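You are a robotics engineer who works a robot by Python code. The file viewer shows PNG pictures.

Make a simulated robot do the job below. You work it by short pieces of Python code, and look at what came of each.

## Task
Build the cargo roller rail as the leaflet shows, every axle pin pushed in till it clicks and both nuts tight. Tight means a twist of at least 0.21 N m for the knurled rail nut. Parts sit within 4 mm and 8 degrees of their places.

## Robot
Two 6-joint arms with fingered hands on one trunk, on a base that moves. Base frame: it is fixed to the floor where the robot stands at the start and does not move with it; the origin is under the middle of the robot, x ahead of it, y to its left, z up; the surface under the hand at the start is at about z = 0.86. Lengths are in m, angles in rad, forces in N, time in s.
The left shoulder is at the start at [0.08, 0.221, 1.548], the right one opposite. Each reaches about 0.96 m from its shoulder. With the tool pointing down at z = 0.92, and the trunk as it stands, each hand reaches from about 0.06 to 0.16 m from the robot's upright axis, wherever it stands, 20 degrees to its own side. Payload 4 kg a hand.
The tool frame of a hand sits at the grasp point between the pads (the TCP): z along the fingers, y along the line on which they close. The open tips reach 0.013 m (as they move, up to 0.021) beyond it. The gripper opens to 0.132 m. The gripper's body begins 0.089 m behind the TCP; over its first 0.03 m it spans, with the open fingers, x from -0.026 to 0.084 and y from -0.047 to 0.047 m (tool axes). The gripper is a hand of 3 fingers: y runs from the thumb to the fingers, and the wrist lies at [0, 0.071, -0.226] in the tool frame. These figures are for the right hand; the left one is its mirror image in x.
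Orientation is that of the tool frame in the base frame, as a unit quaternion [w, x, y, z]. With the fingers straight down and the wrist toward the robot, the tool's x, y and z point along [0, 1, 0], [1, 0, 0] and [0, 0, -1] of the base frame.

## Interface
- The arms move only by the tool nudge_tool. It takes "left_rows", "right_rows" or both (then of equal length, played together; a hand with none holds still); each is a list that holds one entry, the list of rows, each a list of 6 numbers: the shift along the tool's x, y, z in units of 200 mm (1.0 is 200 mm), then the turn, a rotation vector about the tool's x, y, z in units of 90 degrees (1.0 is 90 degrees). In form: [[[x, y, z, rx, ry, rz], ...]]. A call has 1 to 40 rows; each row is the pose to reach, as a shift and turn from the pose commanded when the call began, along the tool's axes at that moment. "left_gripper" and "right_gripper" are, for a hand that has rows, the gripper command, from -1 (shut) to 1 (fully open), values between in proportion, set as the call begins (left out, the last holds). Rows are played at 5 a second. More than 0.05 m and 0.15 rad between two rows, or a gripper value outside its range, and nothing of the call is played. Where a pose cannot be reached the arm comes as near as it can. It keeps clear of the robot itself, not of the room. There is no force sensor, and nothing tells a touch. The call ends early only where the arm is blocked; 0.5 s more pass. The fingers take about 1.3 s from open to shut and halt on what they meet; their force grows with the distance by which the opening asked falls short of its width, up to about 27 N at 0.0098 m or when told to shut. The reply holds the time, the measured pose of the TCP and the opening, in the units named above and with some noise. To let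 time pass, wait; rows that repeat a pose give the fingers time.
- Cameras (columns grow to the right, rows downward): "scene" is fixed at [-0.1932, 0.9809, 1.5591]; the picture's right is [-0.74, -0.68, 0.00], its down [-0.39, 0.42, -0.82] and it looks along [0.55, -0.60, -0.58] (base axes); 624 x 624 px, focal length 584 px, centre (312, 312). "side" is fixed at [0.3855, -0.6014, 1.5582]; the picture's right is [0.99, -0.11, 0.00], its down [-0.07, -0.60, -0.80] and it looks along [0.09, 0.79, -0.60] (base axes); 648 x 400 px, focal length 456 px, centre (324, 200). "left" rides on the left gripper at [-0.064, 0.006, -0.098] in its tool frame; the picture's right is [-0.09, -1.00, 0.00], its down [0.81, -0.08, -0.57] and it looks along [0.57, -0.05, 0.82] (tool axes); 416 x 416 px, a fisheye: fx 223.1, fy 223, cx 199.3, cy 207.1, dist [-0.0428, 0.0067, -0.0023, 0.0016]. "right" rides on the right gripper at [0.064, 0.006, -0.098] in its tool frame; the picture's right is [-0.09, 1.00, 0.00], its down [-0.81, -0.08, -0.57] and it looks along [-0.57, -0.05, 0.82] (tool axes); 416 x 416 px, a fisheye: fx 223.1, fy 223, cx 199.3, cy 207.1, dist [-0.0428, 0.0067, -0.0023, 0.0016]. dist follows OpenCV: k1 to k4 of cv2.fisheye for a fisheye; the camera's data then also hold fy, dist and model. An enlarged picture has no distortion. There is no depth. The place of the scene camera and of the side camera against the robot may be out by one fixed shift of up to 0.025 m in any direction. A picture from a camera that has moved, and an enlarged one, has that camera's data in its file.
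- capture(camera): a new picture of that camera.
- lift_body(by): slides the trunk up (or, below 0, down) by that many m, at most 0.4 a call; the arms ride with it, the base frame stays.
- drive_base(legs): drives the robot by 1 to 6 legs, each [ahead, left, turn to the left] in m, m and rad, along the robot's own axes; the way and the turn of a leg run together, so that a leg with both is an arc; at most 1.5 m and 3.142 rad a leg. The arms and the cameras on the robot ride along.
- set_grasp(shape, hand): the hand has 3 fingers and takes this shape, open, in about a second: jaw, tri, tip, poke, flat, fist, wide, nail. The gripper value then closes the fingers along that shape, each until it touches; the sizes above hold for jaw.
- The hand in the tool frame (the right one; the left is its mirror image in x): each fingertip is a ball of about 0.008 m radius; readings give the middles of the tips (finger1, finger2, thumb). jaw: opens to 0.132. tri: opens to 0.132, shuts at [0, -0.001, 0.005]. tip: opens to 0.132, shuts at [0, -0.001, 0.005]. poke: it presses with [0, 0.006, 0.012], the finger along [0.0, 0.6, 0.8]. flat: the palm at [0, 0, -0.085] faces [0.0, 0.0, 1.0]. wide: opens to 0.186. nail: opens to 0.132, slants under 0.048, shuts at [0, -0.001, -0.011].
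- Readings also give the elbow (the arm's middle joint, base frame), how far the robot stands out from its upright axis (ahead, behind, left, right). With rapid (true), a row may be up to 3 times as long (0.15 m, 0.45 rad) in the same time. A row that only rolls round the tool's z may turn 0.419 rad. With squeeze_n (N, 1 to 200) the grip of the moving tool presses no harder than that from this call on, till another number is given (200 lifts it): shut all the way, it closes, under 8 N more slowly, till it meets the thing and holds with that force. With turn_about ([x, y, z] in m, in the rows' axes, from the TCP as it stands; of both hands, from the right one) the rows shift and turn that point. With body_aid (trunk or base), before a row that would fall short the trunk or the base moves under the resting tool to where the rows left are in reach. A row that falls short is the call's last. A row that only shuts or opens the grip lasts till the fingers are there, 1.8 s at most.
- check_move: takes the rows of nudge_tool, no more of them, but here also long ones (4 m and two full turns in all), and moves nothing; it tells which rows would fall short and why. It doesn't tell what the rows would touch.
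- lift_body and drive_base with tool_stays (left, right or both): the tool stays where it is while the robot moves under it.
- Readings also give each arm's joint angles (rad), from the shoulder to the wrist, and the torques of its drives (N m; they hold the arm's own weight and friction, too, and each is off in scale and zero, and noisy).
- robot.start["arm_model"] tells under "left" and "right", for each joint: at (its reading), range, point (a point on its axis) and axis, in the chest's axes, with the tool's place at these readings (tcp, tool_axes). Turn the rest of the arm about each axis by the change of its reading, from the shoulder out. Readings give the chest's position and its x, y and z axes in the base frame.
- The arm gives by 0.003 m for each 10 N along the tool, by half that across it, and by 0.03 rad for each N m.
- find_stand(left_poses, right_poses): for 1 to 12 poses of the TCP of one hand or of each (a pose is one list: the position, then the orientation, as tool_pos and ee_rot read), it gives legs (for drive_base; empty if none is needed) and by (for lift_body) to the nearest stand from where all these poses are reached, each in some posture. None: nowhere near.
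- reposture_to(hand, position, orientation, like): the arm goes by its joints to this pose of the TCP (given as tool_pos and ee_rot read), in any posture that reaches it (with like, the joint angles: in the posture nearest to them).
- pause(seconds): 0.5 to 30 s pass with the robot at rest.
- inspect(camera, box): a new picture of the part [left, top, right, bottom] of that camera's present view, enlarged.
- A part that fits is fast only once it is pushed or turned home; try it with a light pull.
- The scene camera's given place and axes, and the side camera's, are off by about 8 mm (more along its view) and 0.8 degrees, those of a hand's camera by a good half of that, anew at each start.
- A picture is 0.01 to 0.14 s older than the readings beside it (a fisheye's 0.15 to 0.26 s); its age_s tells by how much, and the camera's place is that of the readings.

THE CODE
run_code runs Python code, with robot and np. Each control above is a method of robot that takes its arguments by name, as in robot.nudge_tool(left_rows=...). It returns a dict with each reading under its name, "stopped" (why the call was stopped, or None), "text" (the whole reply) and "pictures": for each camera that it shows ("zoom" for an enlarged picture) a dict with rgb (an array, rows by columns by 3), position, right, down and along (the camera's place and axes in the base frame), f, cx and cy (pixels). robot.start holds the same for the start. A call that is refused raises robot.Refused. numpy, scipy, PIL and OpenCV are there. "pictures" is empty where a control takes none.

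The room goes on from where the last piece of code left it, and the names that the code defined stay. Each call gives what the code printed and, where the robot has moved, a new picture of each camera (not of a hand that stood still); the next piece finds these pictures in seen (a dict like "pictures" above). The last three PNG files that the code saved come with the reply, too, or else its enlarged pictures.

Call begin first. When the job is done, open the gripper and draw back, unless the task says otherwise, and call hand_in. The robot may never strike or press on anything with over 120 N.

Request:
begin()

```text
The code runs in /workdir/runs/start0.
clock: 0.0
left_tool_pos: [0.7293, 0.2223, 1.0303]
left_ee_rot: [0.174, 0.685, 0.686, 0.175]
left_grip_width: 0.1319
left_shape: jaw
left_fingertips: [[-0.0121, 0.0739, 0.0052], [0.0123, 0.0746, 0.0052], [0.001, -0.0743, 0.0036]]
left_joint angles: [0.0, 0.637, 0.0, 1.031, 0.0, -1.864, 0.0]
left_joint torques: [0.67, 20.38, 1.64, 8.19, -0.36, -0.2, -0.11]
left_elbow: [0.3317, 0.2195, 1.2704]
right_tool_pos: [0.6791, -0.0696, 1.1005]
right_ee_rot: [-0.001, 0.707, 0.707, -0.002]
right_grip_width: 0.1318
right_shape: jaw
right_fingertips: [[0.0111, 0.0735, 0.0047], [-0.0118, 0.0731, 0.0049], [-0.0008, -0.0749, 0.0039]]
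right_joint angles: [-0.223, 1.255, 0.0, 0.01, 0.152, -1.948, 0.229]
right_joint torques: [1.11, 25.98, 1.26, 6.21, 0.04, -0.93, 0.3]
right_elbow: [0.4398, -0.1407, 1.4699]
trunk travel left (down, up): [-0.801, 0.039]
robot x, y, heading: [-0.0003, -0.0013, 0.001]
stands out: [0.812, 0.29, 0.293, 0.306]
chest position: [0.0058, 0.0002, 1.5487]
chest axes: [[1.0, 0.0, -0.004], [0.0, 1.0, -0.0005], [0.004, 0.0005, 1.0]]
at 0 s; pictures: scene, right, left, side
```

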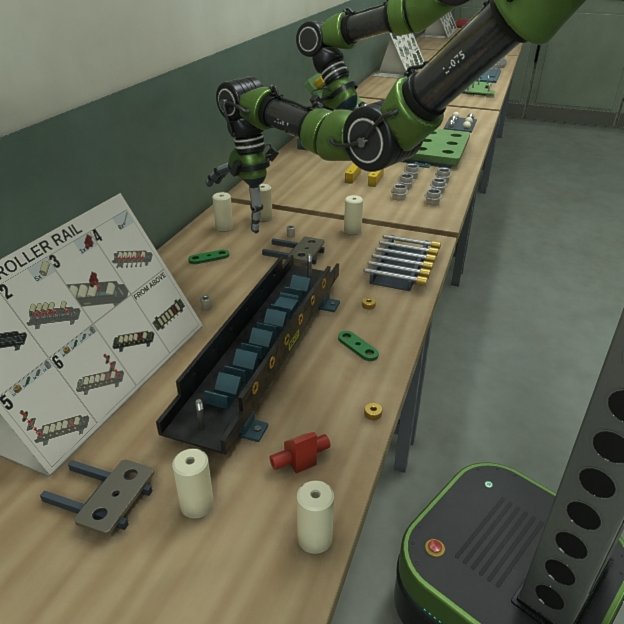

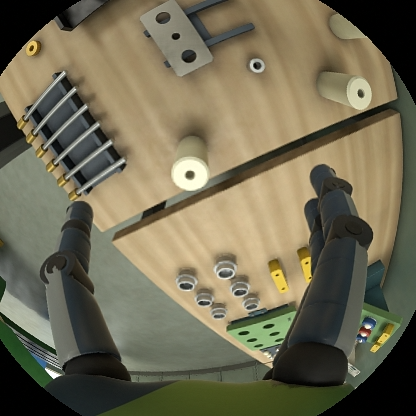

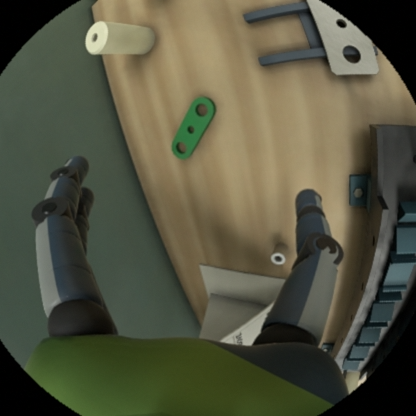

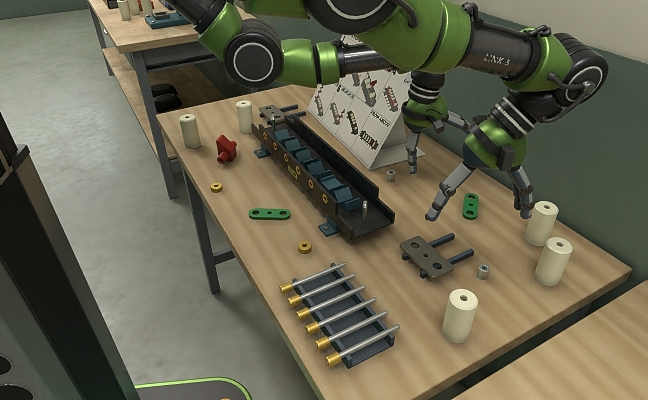

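```python
from PIL import Image
print(robot.start.keys())
for k,v in robot.start['pictures'].items(): print(k,{a:(b if a!='rgb' else b.shape) for a,b in v.items()})
print(robot.start['arm_model'])
r=robot.inspect(camera='scene',box=[0,185,210,395])
r=robot.inspect(camera='scene',box=[0,290,200,490])
print(r['text'])
r=robot.inspect(camera='side',box=[295,25,435,175])
```

```text
dict_keys(['stopped', 'text', 'clock', 'left_tool_pos', 'left_ee_rot', 'left_grip_width', 'left_shape', 'left_fingertips', 'left_joint angles', 'left_joint torques', 'left_elbow', 'right_tool_pos', 'right_ee_rot', 'right_grip_width', 'right_shape', 'right_fingertips', 'right_joint angles', 'right_joint torques', 'right_elbow', 'trunk travel left (down, up)', 'robot x, y, heading', 'stands out', 'chest position', 'chest axes', 'pictures', 'arm_model'])
scene {'position': array([-0.1932,  0.9809,  1.5591]), 'right': array([-0.7354, -0.6777,  0.    ]), 'down': array([-0.3911,  0.4244, -0.8166]), 'along': array([ 0.5534, -0.6005, -0.5772]), 'f': 583.5, 'cx': 312.0, 'cy': 312.0, 'age_s': 0.061, 'rgb': (624, 624, 3)}
right {'position': array([ 0.6855, -0.0045,  1.1983]), 'right': array([ 0.9957, -0.0923, -0.0044]), 'down': array([-0.073 , -0.8143,  0.5759]), 'along': array([-0.0567, -0.5731, -0.8175]), 'f': 223.1, 'cx': 199.3, 'cy': 207.1, 'fy': 223.0, 'dist': array([-0.0428,  0.0067, -0.0023,  0.0016]), 'model': 'fisheye', 'age_s': 0.193, 'rgb': (416, 416, 3)}
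left {'position': array([0.6848, 0.1571, 1.1189]), 'right': array([-0.8744, -0.0927, -0.4763]), 'down': array([-0.3416,  0.8146,  0.4689]), 'along': array([ 0.3445,  0.5727, -0.7439]), 'f': 223.1, 'cx': 199.3, 'cy': 207.1, 'fy': 223.0, 'dist': array([-0.0428,  0.0067, -0.0023,  0.0016]), 'model': 'fisheye', 'age_s': 0.215, 'rgb': (416, 416, 3)}
side {'position': array([ 0.3855, -0.6014,  1.5582]), 'right': array([ 0.994 , -0.1093,  0.    ]), 'down': array([-0.0658, -0.5982, -0.7987]), 'along': array([ 0.0873,  0.7939, -0.6018]), 'f': 456.4, 'cx': 324.0, 'cy': 200.0, 'age_s': 0.059, 'rgb': (400, 648, 3)}
{'left': {'at': [0.0, 0.63687, 0.0, 1.03184, 0.0, -1.86384, 0.00017], 'range': [[-1.8675, 1.8675], [-1.15192, 2.16421], [0.0, 0.0], [0.03491, 2.56563], [-2.86234, 2.86234], [-2.00713, 2.00713], [-3.00197, 3.00197]], 'point': [[0.0734, 0.22, 0.1042], [0.0738, 0.2201, 0.0005], [0.1411, 0.2201, -0.0896], [0.3284, 0.2202, -0.2774], [0.4412, 0.2203, -0.304], [0.6725, 0.2203, -0.2803], [0.6592, 0.2203, -0.3491]], 'axis': [[-0.004, -0.0005, 1.0], [0.0001, -1.0, -0.0005], [0.0, 0.0, 0.0], [0.0001, -1.0, -0.0005], [-0.9948, 0.0, -0.1017], [0.0001, -1.0, -0.0005], [0.19, -0.0005, 0.9818]], 'slides': [False, False, False, False, False, False, False], 'tcp': [0.7202, 0.2204, -0.5119], 'tool_axes': [[-0.0002, 1.0, 0.0005], [0.8742, -0.0001, 0.4855], [0.4855, 0.0005, -0.8742]]}, 'right': {'at': [-0.22253, 1.25489, 0.0, 0.01082, 0.15254, -1.94779, 0.22846], 'range': [[-1.8675, 1.8675], [-1.15192, 2.16421], [0.0, 0.0], [0.03491, 2.56563], [-2.86234, 2.86234], [-2.00713, 2.00713], [-3.00197, 3.00197]], 'point': [[0.0734, -0.2216, 0.1039], [0.0738, -0.2216, 0.0003], [0.1782, -0.1979, -0.0342], [0.4333, -0.1402, -0.0786], [0.5242, -0.1197, -0.1473], [0.7409, -0.0707, -0.2163], [0.6961, -0.0707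, -0.2701]], 'axis': [[0.004, 0.0005, -1.0], [0.2208, -0.9753, 0.0004], [0.0, 0.0, 0.0], [0.2208, -0.9753, 0.0004], [0.9315, 0.2107, -0.2966], [0.1743, -0.974, -0.1446], [-0.6398, -0.0004, -0.7685]], 'slides': [False, False, False, False, False, False, False], 'tcp': [0.671, -0.0707, -0.4422], 'tool_axes': [[-0.0003, 1.0, -0.0003], [1.0, 0.0003, 0.0039], [0.0039, -0.0003, -1.0]]}}
3.12 times; it has an f, cx and cy of its own
at 0 s; pictures: 002_zoom.png, 003_zoom.png, 004_zoom.png
```

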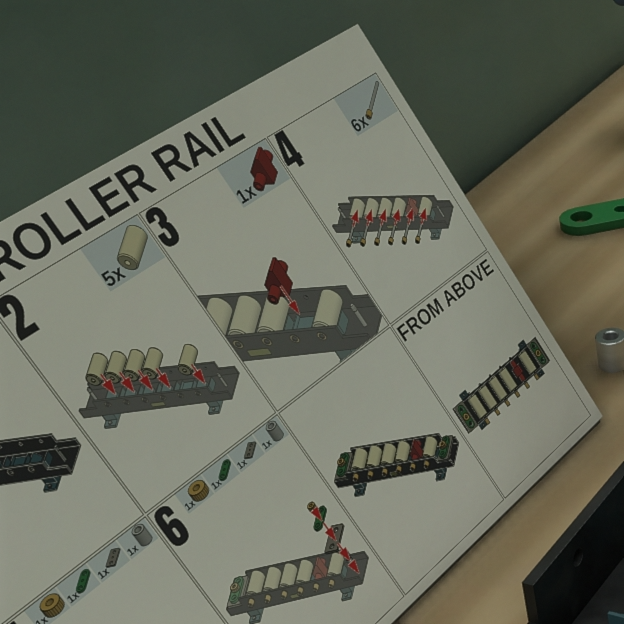

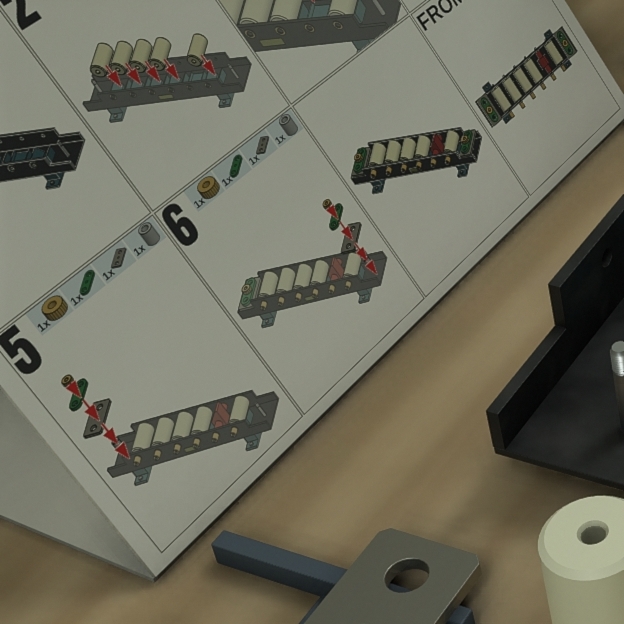

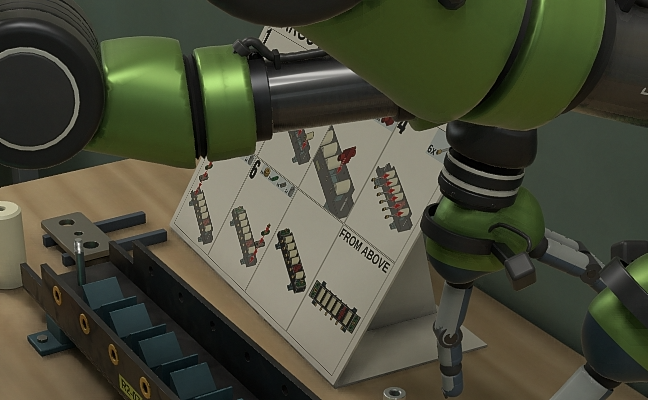

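```python
def zoom(cam,box,name=None):
    r=robot.inspect(camera=cam,box=box); p=r['pictures']['zoom']
    if name: Image.fromarray(p['rgb']).save(name)
    return p
zoom('scene',[0,355,104,459])
zoom('scene',[45,315,149,419])
zoom('scene',[105,280,209,384])
```

```text
at 0 s; pictures: 005_zoom.png, 006_zoom.png, 007_zoom.png
```

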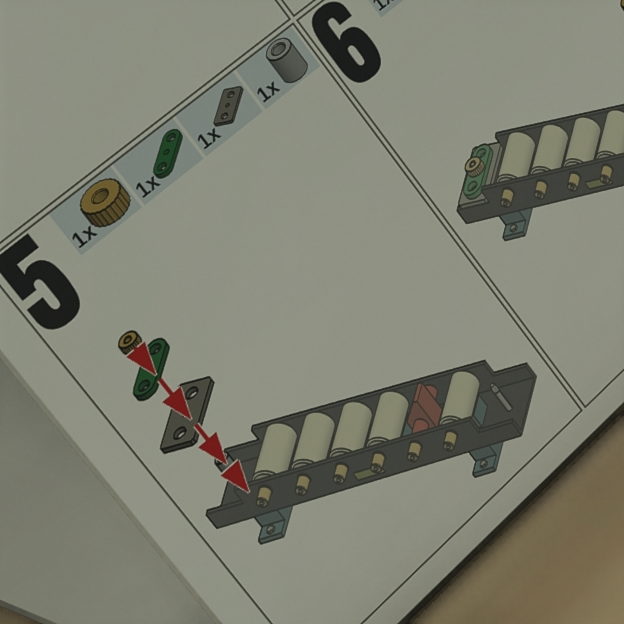

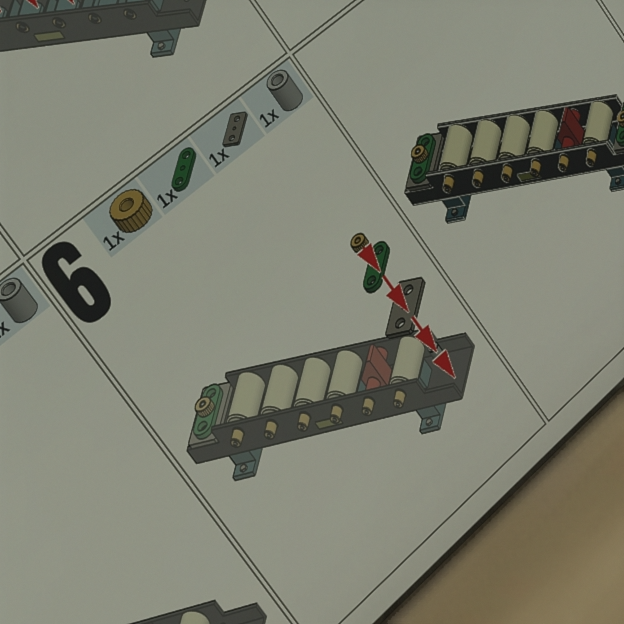

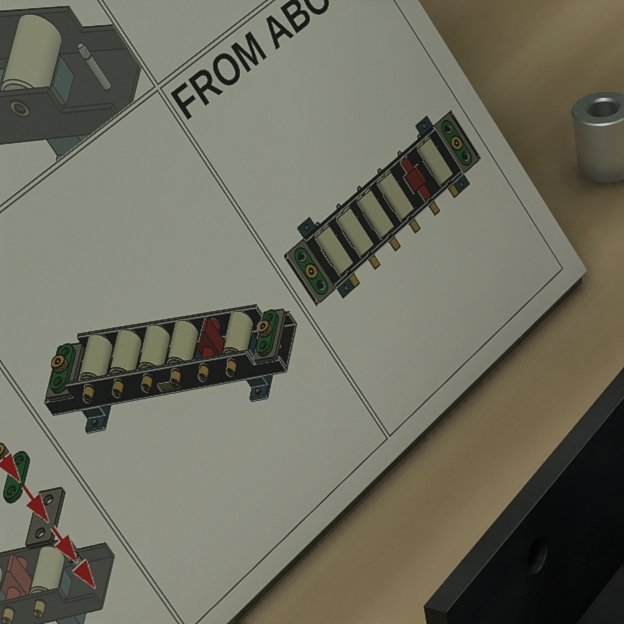

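```python
zoom('scene',[40,225,144,329])
zoom('scene',[80,195,184,299])
zoom('scene',[0,255,104,359])
```

```text
at 0 s; pictures: 008_zoom.png, 009_zoom.png, 010_zoom.png
```

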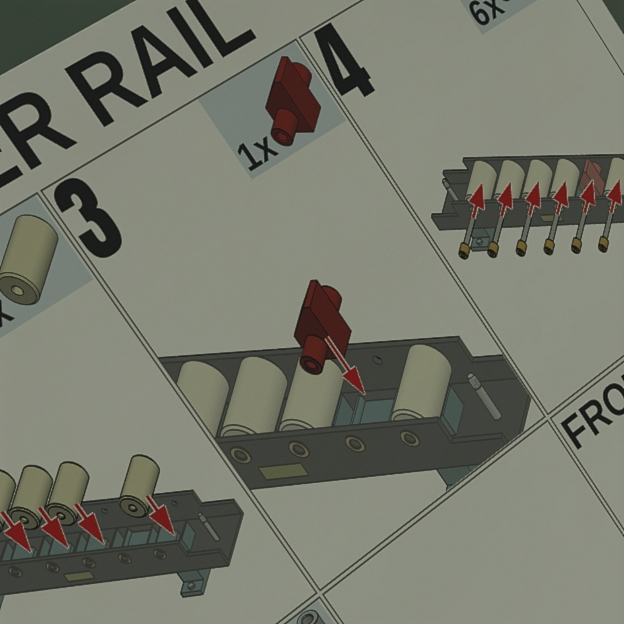

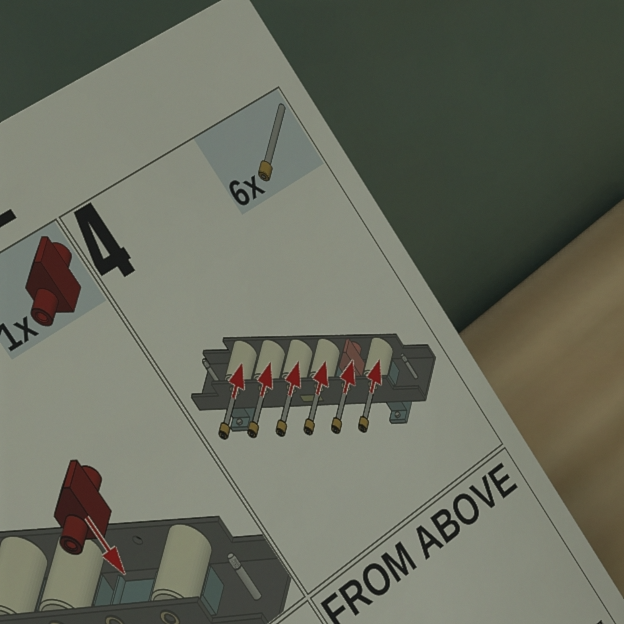

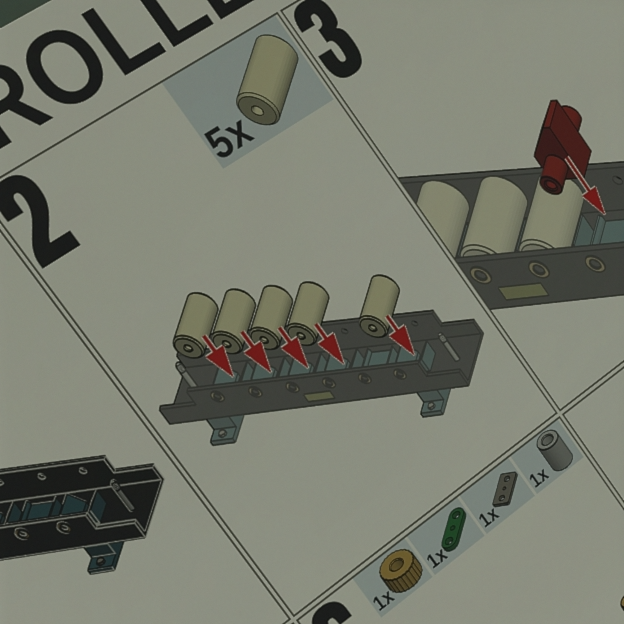

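```python
zoom('scene',[150,250,360,460])
zoom('scene',[30,400,230,560])
zoom('scene',[250,385,400,560])
```

```text
at 0 s; pictures: 011_zoom.png, 012_zoom.png, 013_zoom.png
```

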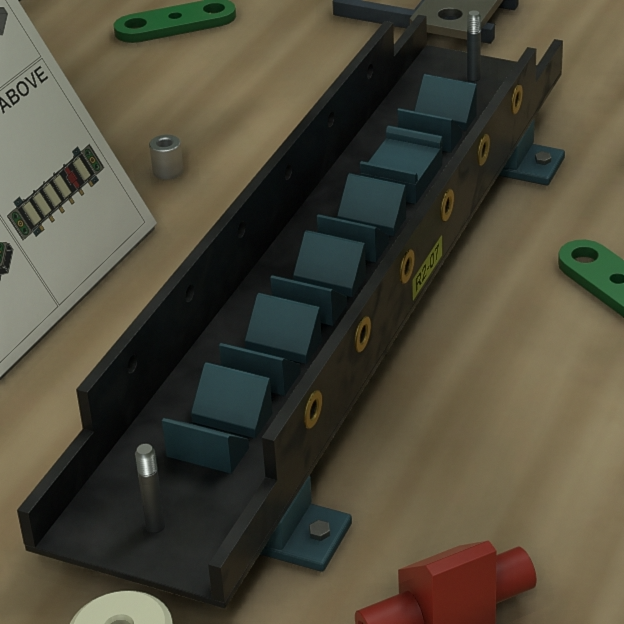

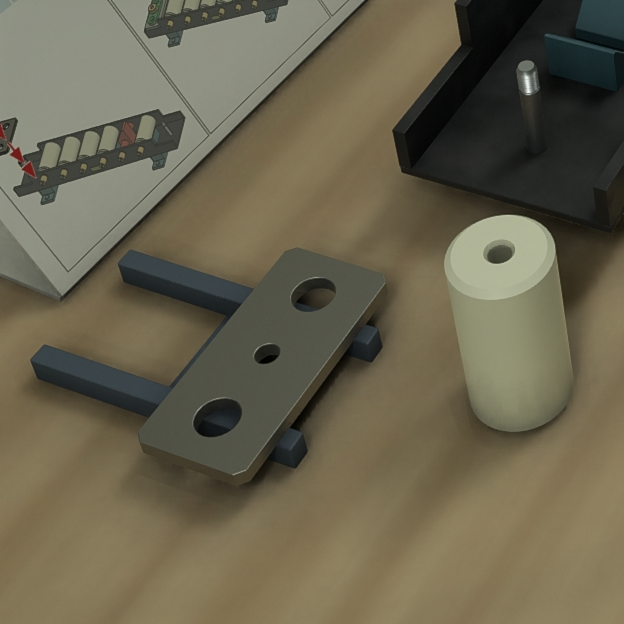

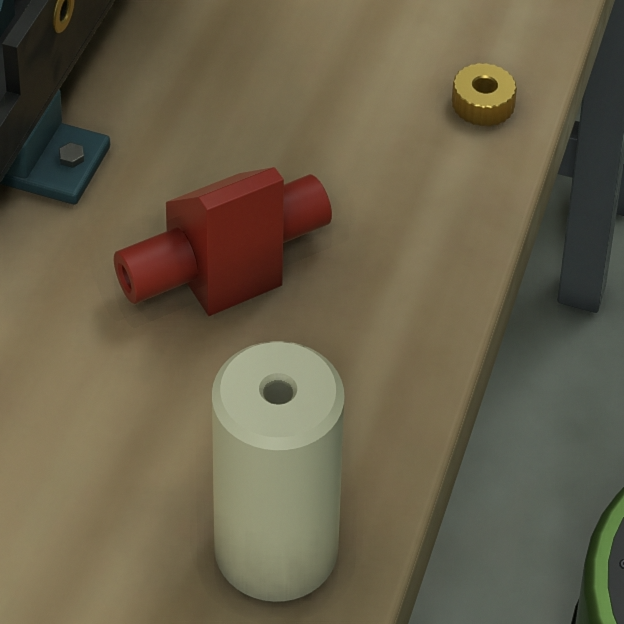

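```python
zoom('side',[230,100,420,250])
zoom('side',[260,240,420,380])
zoom('side',[170,95,290,215])
```

```text
at 0 s; pictures: 014_zoom.png, 015_zoom.png, 016_zoom.png
```

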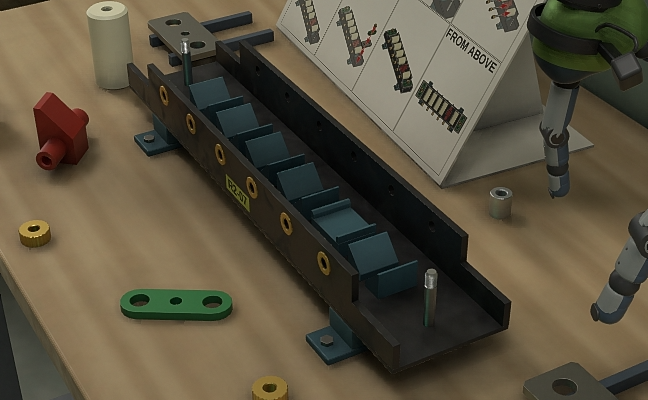

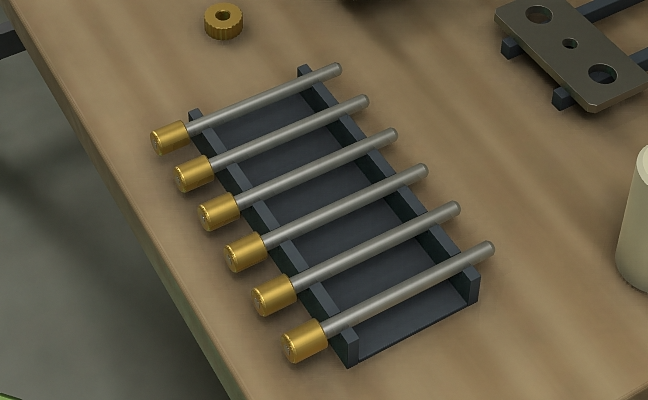

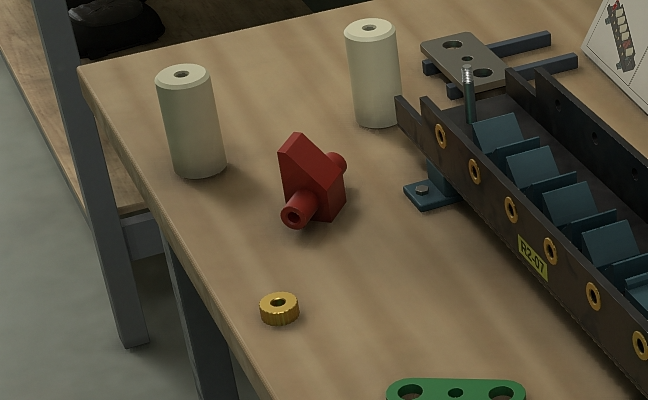

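```python
zoom('side',[380,180,590,350])
zoom('scene',[345,215,455,325])
zoom('scene',[180,175,370,320])
```

```text
at 0 s; pictures: 017_zoom.png, 018_zoom.png, 019_zoom.png
```

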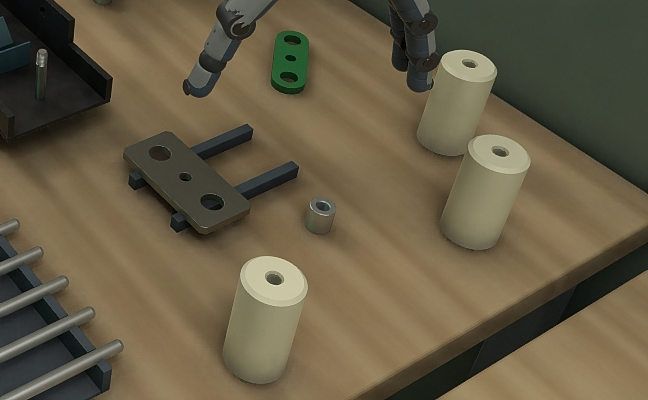

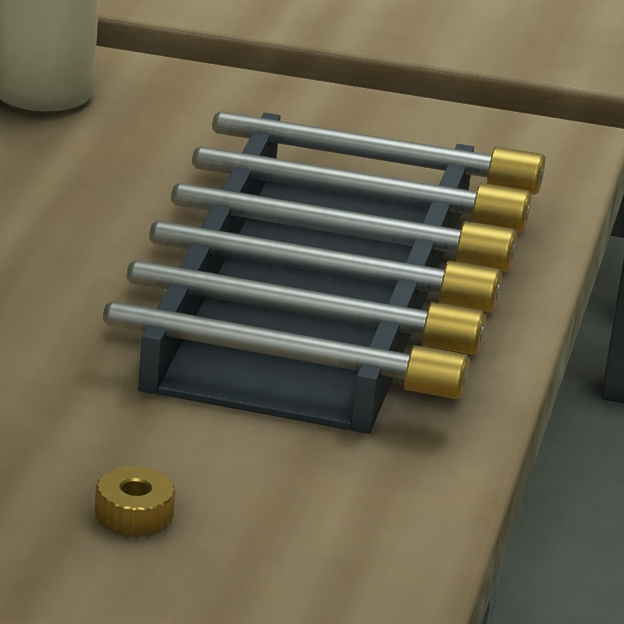

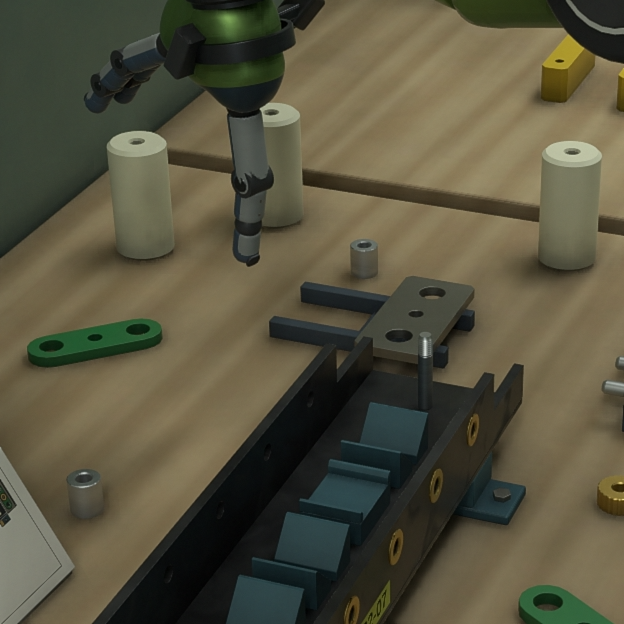

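```python
import cv2, pickle, json
from scipy.spatial.transform import Rotation as Rot
from scipy.optimize import least_squares
np.set_printoptions(precision=4,suppress=True,linewidth=160)
def ray(p,u,v):
    if p.get('model')=='fisheye':
        K=np.array([[p['f'],0,p['cx']],[0,p['fy'],p['cy']],[0,0,1.]])
        x=(u-p['cx'])/p['f']; y=(v-p['cy'])/p['fy']; rd=np.hypot(x,y); k=p['dist']; th=rd
        for _ in range(30): th=rd/(1+k[0]*th**2+k[1]*th**4+k[2]*th**6+k[3]*th**8)
        s=np.sin(th)/max(rd,1e-9); d=np.array([x*s,y*s,np.cos(th)])
    else:
        d=np.array([(u-p['cx'])/p['f'],(v-p['cy'])/p['f'],1.])
    d=d[0]*np.array(p['right'])+d[1]*np.array(p['down'])+d[2]*np.array(p['along'])
    return np.array(p['position'],float),d/np.linalg.norm(d)
def proj(p,X):
    X=np.asarray(X,float); q=X-np.array(p['position'])
    x=q@np.array(p['right']);y=q@np.array(p['down']);z=q@np.array(p['along'])
    if p.get('model')=='fisheye':
        r=np.hypot(x,y); th=np.arctan2(r,z); k=p['dist']; rd=th*(1+k[0]*th**2+k[1]*th**4+k[2]*th**6+k[3]*th**8)
        s=rd/np.maximum(r,1e-9)
        return np.stack([p['cx']+p['f']*x*s,p['cy']+p['fy']*y*s],-1)
    return np.stack([p['cx']+p['f']*x/z,p['cy']+p['f']*y/z],-1)
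def onz(p,u,v,z):
    o,d=ray(p,u,v); return o+d*(z-o[2])/d[2]
def tri(obs):
    A=np.zeros((3,3));b=np.zeros(3);R=[]
    for p,u,v in obs:
        o,d=ray(p,u,v);M=np.eye(3)-np.outer(d,d);A+=M;b+=M@o;R.append((o,M))
    X=np.linalg.solve(A,b)
    return X,np.array([np.linalg.norm(M@(X-o)) for o,M in R])
P0=robot.start['pictures']
pts={'rollerA':((315,492),(188.5,117)),'rollerB':((190.5,460),(244,102.5)),'rollerC':((354,199.5),(463,298)),'rollerD':((222,196),(546.5,207.5)),'rollerE':((265,187),(558,243)),
'nut1':((373,407.5),(216.5,186)),'nut2':((369,300.5),(305,245)),'link1':((358,344),(270,213)),'link2':((209,256),(471,206)),'sp1':((206,298),(391,172.5)),'sp2':((290.5,227.5),(483.5,268.5)),
'plate1':((115.5,493),(272,112)),'plate2':((306.5,248),(426.5,256)),'stud1':((199,401),(273.5,112)),'stud2':((310,254.5),(364.5,201.5))}
for k,(a,b) in pts.items():
    print(k,*tri([(P0['scene'],*a),(P0['side'],*b)]))
print(robot.nudge_tool.__doc__)
print([m for m in dir(robot) if not m.startswith('_')])
import time
```

```text
rollerA [0.1235 0.6356 0.953 ] [0.003 0.003]
rollerB [0.2803 0.71   0.9544] [0.0044 0.0044]
rollerC [ 0.6735 -0.1052  0.9406] [0.0116 0.0116]
rollerD [0.9354 0.1105 0.9459] [0.014 0.014]
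rollerE [ 0.8968 -0.003   0.9479] [0.0165 0.0165]
nut1 [0.2102 0.397  0.8691] [0.0028 0.0028]
nut2 [0.4195 0.1458 0.8659] [0.0068 0.0068]
link1 [0.3446 0.2741 0.8623] [0.0059 0.0059]
link2 [0.8369 0.2433 0.8593] [0.0112 0.0112]
sp1 [0.6675 0.3846 0.8804] [0.0085 0.0085]
sp2 [0.7768 0.0216 0.8731] [0.0109 0.0109]
plate1 [0.3635 0.7852 0.8827] [0.0026 0.0026]
plate2 [0.672  0.0727 0.8718] [0.01 0.01]
stud1 [0.3659 0.6315 0.9535] [0.0079 0.0079]
stud2 [0.5554 0.1845 0.9441] [0.0087 0.0087]
None
['Refused', 'start']
at 0 s; pictures: none, as the robot has not moved
```

```python
r=robot.capture(camera='right'); print(r.keys()); print(r['text'])
rs=[robot.pause(seconds=0.5) for i in range(8)]
for k in ['left_tool_pos','left_ee_rot','right_tool_pos','right_ee_rot','robot x, y, heading','right_joint angles','right_joint torques','chest position','right_grip_width']:
    a=np.array([r[k] for r in rs]); print(k,a.mean(0),a.std(0))
print(repr(rs[0]['left_ee_rot']),repr(rs[0]['left_tool_pos']))
for i in range(4):
    p=robot.capture(camera='right')['pictures']['right']; print(p['position'],p['along'],p['right'])
print(rs[0]['text'])
```

```text
dict_keys(['stopped', 'text', 'taken', 'pictures'])
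taken
left_tool_pos [0.7294 0.2233 1.0293] [0. 0. 0.]
left_ee_rot [0.175 0.686 0.685 0.173] [0. 0. 0. 0.]
right_tool_pos [ 0.6788 -0.0697  1.1008] [0. 0. 0.]
right_ee_rot [-0.001  0.707  0.707 -0.002] [0. 0. 0. 0.]
robot x, y, heading [-0.0003 -0.0013  0.001 ] [0. 0. 0.]
right_joint angles [-0.223  1.253  0.     0.014  0.152 -1.951  0.229] [0. 0. 0. 0. 0. 0. 0.]
right_joint torques [ 0.56   26.0175  1.6975  6.1875  0.02   -0.8675  0.23  ] [0.1859 0.2792 0.3641 0.2832 0.0436 0.046  0.0367]
chest position [0.0058 0.0002 1.5487] [0. 0. 0.]
right_grip_width 0.1318 0.0
[0.175, 0.686, 0.685, 0.173] [0.7294, 0.2234, 1.0293]
[ 0.6854 -0.0045  1.1985] [-0.0581 -0.5737 -0.817 ] [ 0.9957 -0.0923 -0.006 ]
[ 0.6854 -0.0045  1.1985] [-0.0581 -0.5737 -0.817 ] [ 0.9957 -0.0923 -0.006 ]
[ 0.6854 -0.0045  1.1985] [-0.0581 -0.5737 -0.817 ] [ 0.9957 -0.0923 -0.006 ]
[ 0.6854 -0.0045  1.1985] [-0.0581 -0.5737 -0.817 ] [ 0.9957 -0.0923 -0.006 ]
clock: 0.5
left_tool_pos: [0.7294, 0.2234, 1.0293]
left_ee_rot: [0.175, 0.686, 0.685, 0.173]
left_grip_width: 0.1319
left_shape: jaw
left_fingertips: [[-0.0121, 0.0739, 0.0052], [0.0123, 0.0746, 0.0052], [0.001, -0.0743, 0.0036]]
left_joint angles: [0.002, 0.637, 0.0, 1.03, 0.0, -1.864, -0.002]
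left_joint torques: [0.95, 20.75, 1.69, 8.02, -0.33, -0.2, -0.07]
left_elbow: [0.3347, 0.2225, 1.2695]
right_tool_pos: [0.6788, -0.0697, 1.1007]
right_ee_rot: [-0.001, 0.707, 0.707, -0.002]
right_grip_width: 0.1318
right_shape: jaw
right_fingertips: [[0.0111, 0.0735, 0.0047], [-0.0118, 0.0731, 0.0049], [-0.0008, -0.0749, 0.0039]]
right_joint angles: [-0.223, 1.253, 0.0, 0.014, 0.152, -1.951, 0.229]
right_joint torques: [0.85, 25.77, 1.46, 5.83, -0.02, -0.86, 0.16]
right_elbow: [0.438, -0.1409, 1.4667]
trunk travel left (down, up): [-0.801, 0.039]
robot x, y, heading: [-0.0003, -0.0013, 0.001]
stands out: [0.812, 0.29, 0.293, 0.306]
chest position: [0.0058, 0.0003, 1.5487]
chest axes: [[1.0, 0.0, -0.004], [0.0, 1.0, -0.0005], [0.004, 0.0005, 1.0]]
at 4 s; pictures: scene, side
```

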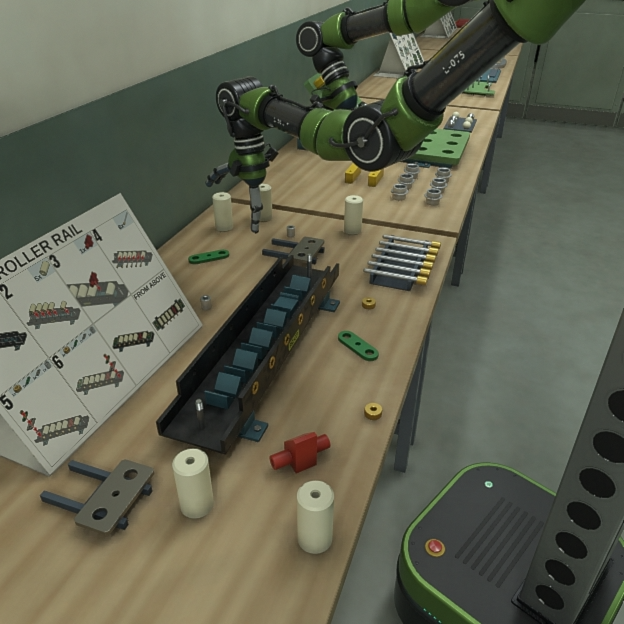

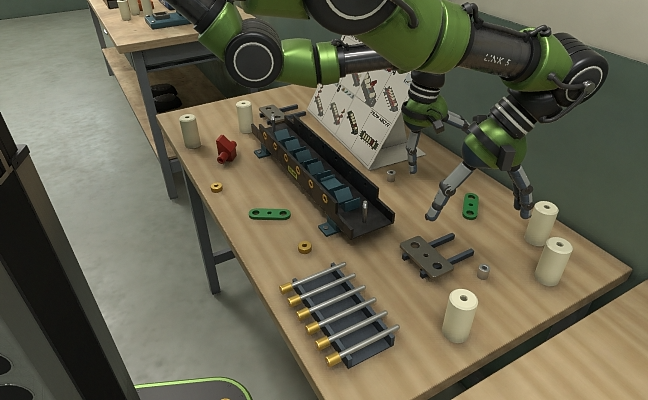

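```python
AM=robot.start['arm_model']
def q2R(q): return Rot.from_quat([q[1],q[2],q[3],q[0]]).as_matrix()
def R2q(R):
    q=Rot.from_matrix(R).as_quat(); return [float(q[3]),float(q[0]),float(q[1]),float(q[2])]
def rv(v): return Rot.from_rotvec(np.asarray(v,float)).as_matrix()
def logR(R): return Rot.from_matrix(R).as_rotvec()
def rod(a,t):
    K=np.array([[0,-a[2],a[1]],[a[2],0,-a[0]],[-a[1],a[0],0]]); return np.eye(3)+np.sin(t)*K+(1-np.cos(t))*K@K
JI=[0,1,3,4,5,6]
MD={}
for h in AM:
    m=AM[h]; ax=np.array(m['axis'])[JI]; ax/=np.linalg.norm(ax,axis=1)[:,None]
    U,_,Vt=np.linalg.svd(np.array(m['tool_axes']).T)
    MD[h]=dict(at=np.array(m['at'])[JI],pt=np.array(m['point'])[JI],ax=ax,rng=np.array(m['range'])[JI],tcp=np.array(m['tcp']),R=U@Vt)
def fk(h,q,full=False):
    m=MD[h];R=np.eye(3);t=np.zeros(3);ps=[];as_=[]
    for i in range(6):
        ps.append(R@m['pt'][i]+t);as_.append(R@m['ax'][i])
        Ri=rod(m['ax'][i],q[i]-m['at'][i]); t=t+R@(m['pt'][i]-Ri@m['pt'][i]); R=R@Ri
    p=R@m['tcp']+t;Rt=R@m['R']
    return (p,Rt,np.array(ps),np.array(as_)) if full else (p,Rt)
def ik(h,p,R,q0,it=60):
    q=np.array(q0,float);m=MD[h]
    for _ in range(it):
        pp,RR,ps,as_=fk(h,q,True)
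        e=np.r_[p-pp,0.3*logR(R@RR.T)]
        if np.linalg.norm(e)<1e-5: break
        J=np.r_[np.cross(as_,pp-ps).T,0.3*as_.T]
        dq=J.T@np.linalg.solve(J@J.T+1e-4*np.eye(6),e)
        dq*=min(1,0.4/np.abs(dq).max())
        q=np.clip(q+dq,m['rng'][:,0],m['rng'][:,1])
    return q,np.linalg.norm(e)
S=rs[-1]
for h in MD:
    p,R=fk(h,np.array(S[h+'_joint angles'])[JI]); CA=np.array(S['chest axes']).T
    print(h,CA@p+S['chest position'],S[h+'_tool_pos'],logR(CA@R@q2R(S[h+'_ee_rot']).T))
for nm,(u,v) in dict(fr=(458,237),f2=(325,622),br=(214,206),b2=(160,248)).items(): print(nm,onz(P0['scene'],u,v,0.86))
for nm,(u,v) in dict(fl=(157,114),f2=(322,398),br=(633,269),r2=(455,398)).items(): print(nm,onz(P0['side'],u,v,0.86))
for nm,(u,v) in dict(a=(50,473),b=(202,325)).items(): print('leaflet',nm,onz(P0['scene'],u,v,0.86))
zoom('scene',[330,360,624,624])
zoom('side',[0,0,330,400])
```

```text
left [0.7246 0.2214 1.0345] [0.7294, 0.2233, 1.0293] [ 0.002  -0.0059  0.0021]
right [ 0.6746 -0.0707  1.1037] [0.6788, -0.0697, 1.1008] [-0.0005 -0.0024  0.001 ]
fr [ 0.4281 -0.2399  0.86  ]
f2 [0.0345 0.7111 0.86  ]
br [1.0261 0.0619 0.86  ]
b2 [0.9363 0.3063 0.86  ]
fl [-0.023   0.8631  0.86  ]
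f2 [ 0.4256 -0.2076  0.86  ]
br [1.1105 0.0068 0.86  ]
r2 [ 0.6388 -0.2311  0.86  ]
leaflet a [0.4825 0.8249 0.86  ]
leaflet b [0.6091 0.4369 0.86  ]
at 4 s; pictures: 034_zoom.png, 035_zoom.png
```

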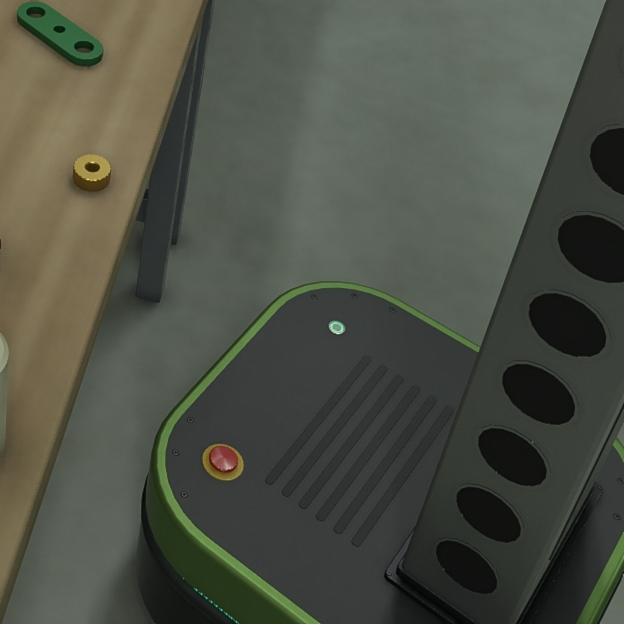

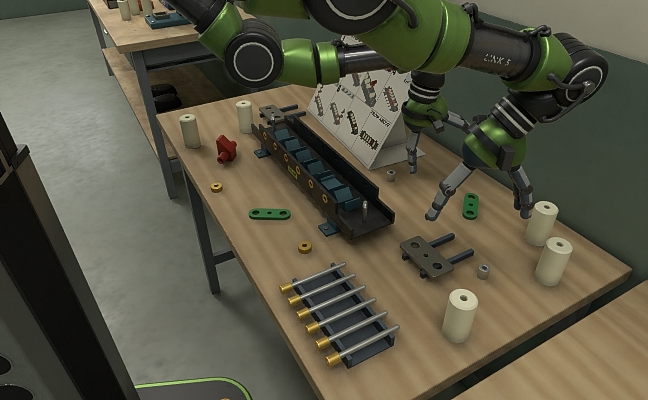

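```python
ST={'r':S}
def meas(h): r=ST['r']; return np.array(r[h+'_tool_pos'],float),q2R(r[h+'_ee_rot'])
CMD={h:meas(h) for h in MD}
def sync(*hs):
    for h in (hs or MD): CMD[h]=meas(h)
def upd(r):
    if 'left_tool_pos' in r: ST['r']=r
    return r
def interp(p0,R0,p1,R1,ds=0.04,da=0.13):
    w=logR(R0.T@R1); n=int(max(1,np.ceil(np.linalg.norm(p1-p0)/ds-1e-9),np.ceil(np.linalg.norm(w)/da-1e-9)))
    return [(p0+(p1-p0)*k/n,R0@rv(w*k/n)) for k in range(1,n+1)]
def torows(c,poses):
    return [[float(x) for x in np.r_[c[1].T@(p-c[0])/0.2,logR(c[1].T@R)/(np.pi/2)]] for p,R in poses]
def play(h,poses,grip=None,quiet=False,**kw):
    i=0;r=None
    while i<len(poses):
        ch=[]
        for P in poses[i:i+40]:
            if ch and np.linalg.norm(logR(CMD[h][1].T@P[1]))>2.9: break
            ch.append(P)
        a={h+'_rows':[torows(CMD[h],ch)]}
        if grip is not None: a[h+'_gripper']=float(grip)
        r=upd(robot.nudge_tool(**a,**kw)); i+=len(ch)
        CMD[h]=(np.array(ch[-1][0],float),np.array(ch[-1][1]))
        if r['stopped']:
            print('STOPPED',r['stopped']); sync(h); break
    p,R=meas(h)
    if not quiet: print(h,'at',toT(p),'err mm',(RT.T@(p-CMD[h][0])*1000).round(1),'rot',(RT.T@logR(R@CMD[h][1].T)).round(3),'w',r[h+'_grip_width'])
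    return r
def path(c,wps,ds=0.04,da=0.13):
    out=[];p0,R0=c
    for p,R in wps:
        p=np.array(p,float); out+=interp(p0,R0,p,R,ds,da); p0,R0=p,R
    return out
TH=np.radians(23.); RT=rv([0,0,TH])
def toT(p): return np.asarray(p,float)@RT
def frT(p): return RT@np.asarray(p,float)
DOWN=np.array([[0,1,0],[1,0,0],[0,0,-1.]]).T
def curq(h): return np.array(ST['r'][h+'_joint angles'])[JI]
def chest(): r=ST['r']; return np.array(r['chest position']),np.array(r['chest axes']).T
def simpath(h,poses,q=None,ch=None):
    q=curq(h) if q is None else q; c,A=ch or chest(); Q=[];E=[]
    for p,R in poses:
        q,e=ik(h,A.T@(p-c),A.T@R,q);Q.append(q);E.append(e)
    return np.array(Q),np.array(E)
for h,p in (('left',[0.42,0.25,1.16]),('right',[0.42,-0.22,1.16])):
    R=rv([0,-0.5,0])@DOWN
    ps=path(CMD[h],[(CMD[h][0]+[-0.02,0,0.06],R),(p,R)])
    Q,E=simpath(h,ps); print(Q.round(2),E.round(4))
    print(robot.check_move(**{h+'_rows':[torows(CMD[h],ps)]})['text'])
```

```text
[[ 0.01  0.63  1.12 -0.   -1.95 -0.01]
 [ 0.01  0.61  1.25 -0.   -2.01 -0.01]
 [ 0.01  0.51  1.45 -0.   -2.01 -0.01]
 [ 0.02  0.42  1.63 -0.   -2.01 -0.02]
 [ 0.03  0.34  1.79 -0.01 -2.01 -0.03]
 [ 0.04  0.27  1.96 -0.01 -2.01 -0.04]
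 [ 0.05  0.2   2.11 -0.02 -2.01 -0.06]
 [ 0.06  0.13  2.27 -0.02 -2.01 -0.08]
 [ 0.07  0.06  2.43 -0.03 -2.01 -0.1 ]
 [ 0.09 -0.    2.57 -0.05 -2.01 -0.13]] [0.     0.0173 0.0554 0.0908 0.1246 0.1577 0.1907 0.2242 0.2588 0.2876]
left hand would fall short: row 2, 3, 4, 5, 6, 7, 8, 9, 10 (row 2: joint 5 at its end (1 is at the shoulder); short by 0.017 m and 0.0 rad; no clear posture reaches the last pose from here; it does with the base 0.0 m ahead and 0.6 to the left; with body_aid the robot looks for a place from which the rows are in reach)
left fingertips at the last pose, as now bent (base frame): [[0.484, 0.235, 1.192], [0.484, 0.259, 1.192], [0.353, 0.246, 1.121]]
[[-0.2   1.36  0.06 -0.29  2.01 -0.18]
 [-0.24  0.76  1.16 -2.86  2.01 -2.79]
 [-0.26  0.66  1.37 -2.86  2.01 -2.78]
 [-0.27  0.59  1.55 -2.86  2.01 -2.79]
 [-0.25  0.51  1.7  -2.86  2.01 -2.79]
 [-0.23  0.43  1.85 -2.86  2.01 -2.8 ]
 [-0.2   0.36  2.   -2.86  2.01 -2.82]
 [-0.16  0.28  2.13 -2.86  2.01 -2.84]
 [-0.12  0.21  2.26 -2.86  2.01 -2.87]
 [-0.07  0.14  2.39 -2.86  2.01 -2.91]
 [-0.02  0.07  2.51 -2.86  2.01 -2.97]
 [ 0.06  0.    2.57 -2.86  2.01 -3.  ]] [0.8081 0.1381 0.142  0.1393 0.1646 0.1897 0.2143 0.2381 0.2608 0.2818 0.3001 0.2976]
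right hand would fall short: row 1, 2, 3, 4, 5, 6, 7, 8, 9, 10, 11, 12 (row 1: joint 3 at its end (1 is at the shoulder); short by 0.016 m and 0.122 rad; no clear posture reaches the last pose from here; with body_aid the robot looks for a place from which the rows are in reach)
right fingertips at the last pose, as now bent (base frame): [[0.484, -0.209, 1.192], [0.484, -0.233, 1.192], [0.353, -0.221, 1.121]]
at 4 s; pictures: scene, side
```

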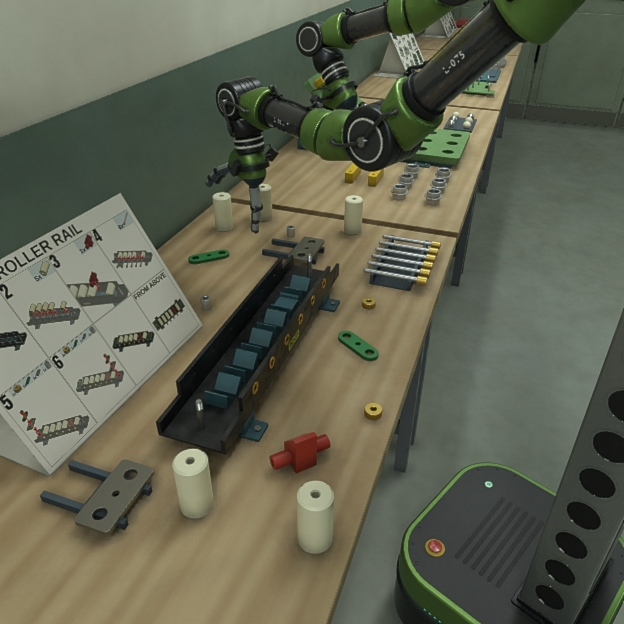

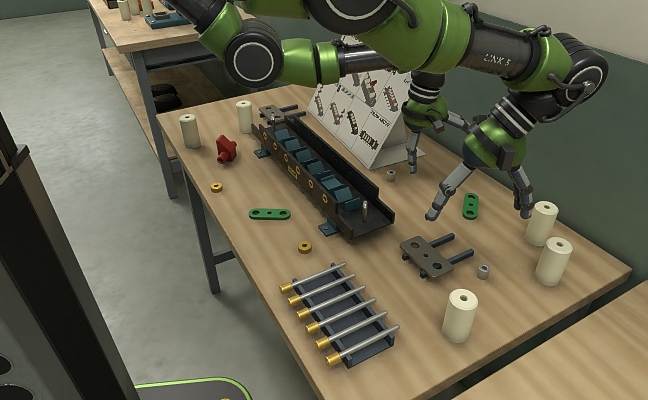

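```python
def ikall(h,p,R):
    # analytic-ish: many seeds
    out=[]
    m=MD[h]; sg=1
    for q5,q6,q7 in [(0,-1,0),(0,-1,2.5),(0,-1,-2.5),(2.3,1,0),(-2.3,1,0),(1.5,-1,1.5),(-1.5,-1,-1.5),(1.5,-1,-1.5),(-1.5,-1,1.5),(0,.5,2.5),(0,.5,-2.5),(1.5,1,1.5),(-1.5,1,-1.5),(1.5,1,-1.5),(-1.5,1,1.5)]:
        sh=m['pt'][0]; w=p+R@np.array([0,.071,-.226]); yaw=np.arctan2(w[1]-sh[1],w[0]-sh[0])*m['ax'][0][2]
        q,e=ik(h,p,R,[np.clip(yaw,-1.8,1.8),0.4,1.2,q5,q6,q7],40)
        if e<2e-4 and not any(np.abs(q-o).max()<0.05 for o in out): out.append(q)
    return out
for dz in (0.63,0.5):
  for x in (0.35,0.5,0.62):
    print('dz',dz,'x',x)
    for psi in range(-180,180,30):
        R=rv([0,0,np.radians(psi)])@DOWN
        o=ikall('right',np.array([x,-0.22,-dz]),R)
        print('  ',psi,[list(q.round(2)) for q in o] if 0 else ' | '.join(' '.join('%5.2f'%v for v in q) for q in o))
```

```text
dz 0.63 x 0.35
   -180 
   -150  0.16 -0.44  1.97  0.49 -1.02  2.31 |  0.16 -0.44  1.97 -2.65  1.02 -0.83
   -120  0.25 -0.36  1.92  0.68 -1.39  1.78 |  0.25 -0.36  1.92 -2.46  1.39 -1.36
   -90  0.25 -0.26  1.84  0.68 -1.74  1.39 |  0.25 -0.26  1.84 -2.46  1.74 -1.75
   -60 
   -30 
   0 
   30 
   60 
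   90 -0.26 -0.26  1.84 -0.68 -1.75 -1.38 | -0.26 -0.26  1.84  2.46  1.75  1.76
   120 -0.26 -0.35  1.92 -0.68 -1.40 -1.77 | -0.26 -0.35  1.92  2.46  1.40  1.37
   150 -0.17 -0.44  1.97 -0.50 -1.03 -2.30 | -0.17 -0.44  1.97  2.64  1.03  0.84
dz 0.63 x 0.5
   -180 
   -150  0.09 -0.04  1.64  0.44 -1.04  2.41 |  0.09 -0.04  1.64 -2.70  1.04 -0.73
   -120  0.15  0.04  1.55  0.66 -1.35  1.87 |  0.15  0.04  1.55 -2.48  1.35 -1.27
   -90  0.16  0.14  1.43  0.69 -1.67  1.45 |  0.16  0.14  1.43 -2.45  1.67 -1.70
   -60  0.13  0.23  1.30  0.58 -1.95  1.02 |  0.13  0.23  1.30 -2.56  1.95 -2.12
   -30 
   0 
   30 
   60 -0.14  0.23  1.30 -0.58 -1.95 -1.02 | -0.14  0.23  1.30  2.56  1.95  2.13
   90 -0.17  0.14  1.43 -0.69 -1.68 -1.44 | -0.17  0.14  1.43  2.45  1.68  1.70
   120 -0.16  0.04  1.55 -0.66 -1.35 -1.87 | -0.16  0.04  1.55  2.48  1.35  1.28
   150 -0.10 -0.04  1.64 -0.45 -1.05 -2.40 | -0.10 -0.04  1.64  2.69  1.05  0.74
dz 0.63 x 0.62
   -180 
   -150  0.07  0.30  1.21  0.45 -0.96  2.39 |  0.07  0.30  1.21 -2.69  0.96 -0.75
   -120  0.12  0.39  1.08  0.67 -1.23  1.82 |  0.12  0.39  1.08 -2.47  1.23 -1.32
   -90  0.13  0.52  0.86  0.69 -1.51  1.36 |  0.13  0.52  0.86 -2.45  1.51 -1.78
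   -60  0.10  0.70  0.55  0.55 -1.69  0.89 |  0.10  0.70  0.55 -2.59  1.69 -2.26
   -30 
   0 
   30 
   60 -0.11  0.70  0.54 -0.55 -1.69 -0.88 | -0.11  0.70  0.54  2.59  1.69  2.26
   90 -0.13  0.52  0.86 -0.69 -1.51 -1.35 | -0.13  0.52  0.86  2.45  1.51  1.79
   120 -0.12  0.39  1.08 -0.68 -1.24 -1.82 | -0.12  0.39  1.08  2.46  1.24  1.32
   150 -0.08  0.30  1.21 -0.46 -0.96 -2.38 | -0.08  0.30  1.21  2.68  0.96  0.76
dz 0.5 x 0.35
   -180 
   -150  0.16 -0.42  2.34  0.42 -1.37  2.50 |  0.16 -0.42  2.34 -2.72  1.37 -0.65
   -120  0.24 -0.33  2.28  0.67 -1.69  2.03 |  0.24 -0.33  2.28 -2.47  1.69 -1.12
   -90 
   -60 
   -30 
   0 
   30 
   60 
   90 
   120 -0.26 -0.33  2.28 -0.67 -1.70 -2.02 | -0.26 -0.33  2.28  2.47  1.70  1.12
   150 -0.17 -0.42  2.34 -0.43 -1.38 -2.48 | -0.17 -0.42  2.34  2.71  1.38  0.66
dz 0.5 x 0.5
   -180 
   -150  0.09 -0.01  1.98  0.39 -1.39  2.57 |  0.09 -0.01  1.98 -2.75  1.39 -0.57
   -120  0.15  0.07  1.89  0.64 -1.65  2.10 |  0.15  0.07  1.89 -2.50  1.65 -1.04
   -90  0.16  0.16  1.78  0.75 -1.96  1.70 |  0.16  0.16  1.78 -2.39  1.96 -1.44
   -60 
   -30 
   0 
   30 
   60 
   90 -0.17  0.16  1.78 -0.75 -1.96 -1.69 | -0.17  0.16  1.78  2.39  1.96  1.45
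   120 -0.16  0.07  1.89 -0.65 -1.65 -2.10 | -0.16  0.07  1.89  2.49  1.65  1.05
   150 -0.10 -0.00  1.98 -0.39 -1.39 -2.56 | -0.10 -0.00  1.98  2.75  1.39  0.58
dz 0.5 x 0.62
   -180 
   -150  0.07  0.30  1.58  0.38 -1.30  2.56 |  0.07  0.30  1.58 -2.76  1.30 -0.58
   -120  0.12  0.38  1.47  0.63 -1.54  2.06 |  0.12  0.38  1.47 -2.51  1.54 -1.08
   -90  0.13  0.48  1.31  0.72 -1.82  1.62 |  0.13  0.48  1.31 -2.42  1.82 -1.52
   -60 
   -30 
   0 
   30 
   60 
   90 -0.13  0.48  1.31 -0.72 -1.83 -1.62 | -0.13  0.48  1.31  2.42  1.83  1.52
   120 -0.12  0.38  1.47 -0.63 -1.54 -2.06 | -0.12  0.38  1.47  2.51  1.54  1.09
   150 -0.08  0.30  1.58 -0.39 -1.30 -2.55 | -0.08  0.30  1.58  2.76  1.30  0.59
at 4 s; pictures: none, as the robot has not moved
```

```python
def fkW(h,q):
    c,A=chest(); p,R=fk(h,q); return A@p+c,A@R
def ikW(h,p,R,q0=None):
    c,A=chest()
    if q0 is not None:
        q,e=ik(h,A.T@(p-c),A.T@R,q0); return q if e<3e-4 else None
    o=[q for q in ikall(h,A.T@(p-c),A.T@R)]
    return o
def jposes(h,q1,pose1=None,ds=0.04,da=0.12):
    q0=curq(h); p0,R0=fkW(h,q0); dp0=CMD[h][0]-p0; dr0=logR(CMD[h][1]@R0.T)
    p1,R1=fkW(h,q1); dp1=(pose1[0]-p1) if pose1 else np.zeros(3); dr1=logR(pose1[1]@R1.T) if pose1 else np.zeros(3)
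    out=[];last=CMD[h];prev=None
    N=300
    for k in range(1,N+1):
        s=k/N; p,R=fkW(h,q0+(q1-q0)*s); P=(p+dp0*(1-s)+dp1*s,rv(dr0*(1-s)+dr1*s)@R)
        if np.linalg.norm(P[0]-last[0])>ds or np.linalg.norm(logR(last[1].T@P[1]))>da: out.append(P);last=P
    if last is not P: out.append(P)
    return out
def ori(psi,tilt=0,base=None):
    # psi: heading of tool y (deg); tilt: fingers swung toward +X (deg)
    B=RT if base is None else base
    return B@rv([0,-np.radians(tilt),0])@rv([0,0,np.radians(psi)])@DOWN
for h,p,psi in (('left',[0.42,0.25,1.12],-130),('right',[0.42,-0.25,1.12],130)):
    R=ori(psi,0,np.eye(3)); p=np.array(p)
    o=ikW(h,p,R); q=min(o,key=lambda q:np.abs(q-curq(h)).sum()); print(q)
    ps=jposes(h,q,(p,R)); print(len(ps),np.array([P[0] for P in ps]).min(0),np.array([P[0] for P in ps]).max(0))
    t=robot.check_move(**{h+'_rows':[torows(CMD[h],ps)]}); print(t.keys(),t['text'])
    globals()['ps_'+h]=ps
```

```text
[-0.0828 -0.1038  2.3142 -0.5605 -1.7309 -2.4158]
20 [0.42   0.1788 1.0312] [0.7258 0.25   1.12  ]
dict_keys(['stopped', 'text', 'every row is in reach', 'left fingertips at the last pose, as now bent (base frame)', 'pictures']) every row is in reach
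left fingertips at the last pose, as now bent (base frame): [[0.361, 0.198, 1.116], [0.379, 0.182, 1.116], [0.465, 0.304, 1.117]]
[-0.0867 -0.1035  2.3143 -0.5625 -1.733  -2.4133]
21 [ 0.42   -0.25    1.0399] [ 0.7167 -0.0651  1.12  ]
dict_keys(['stopped', 'text', 'every row is in reach', 'right fingertips at the last pose, as now bent (base frame)', 'pictures']) every row is in reach
right fingertips at the last pose, as now bent (base frame): [[0.36, -0.202, 1.115], [0.379, -0.187, 1.116], [0.465, -0.309, 1.117]]
at 4 s; pictures: scene, side
```

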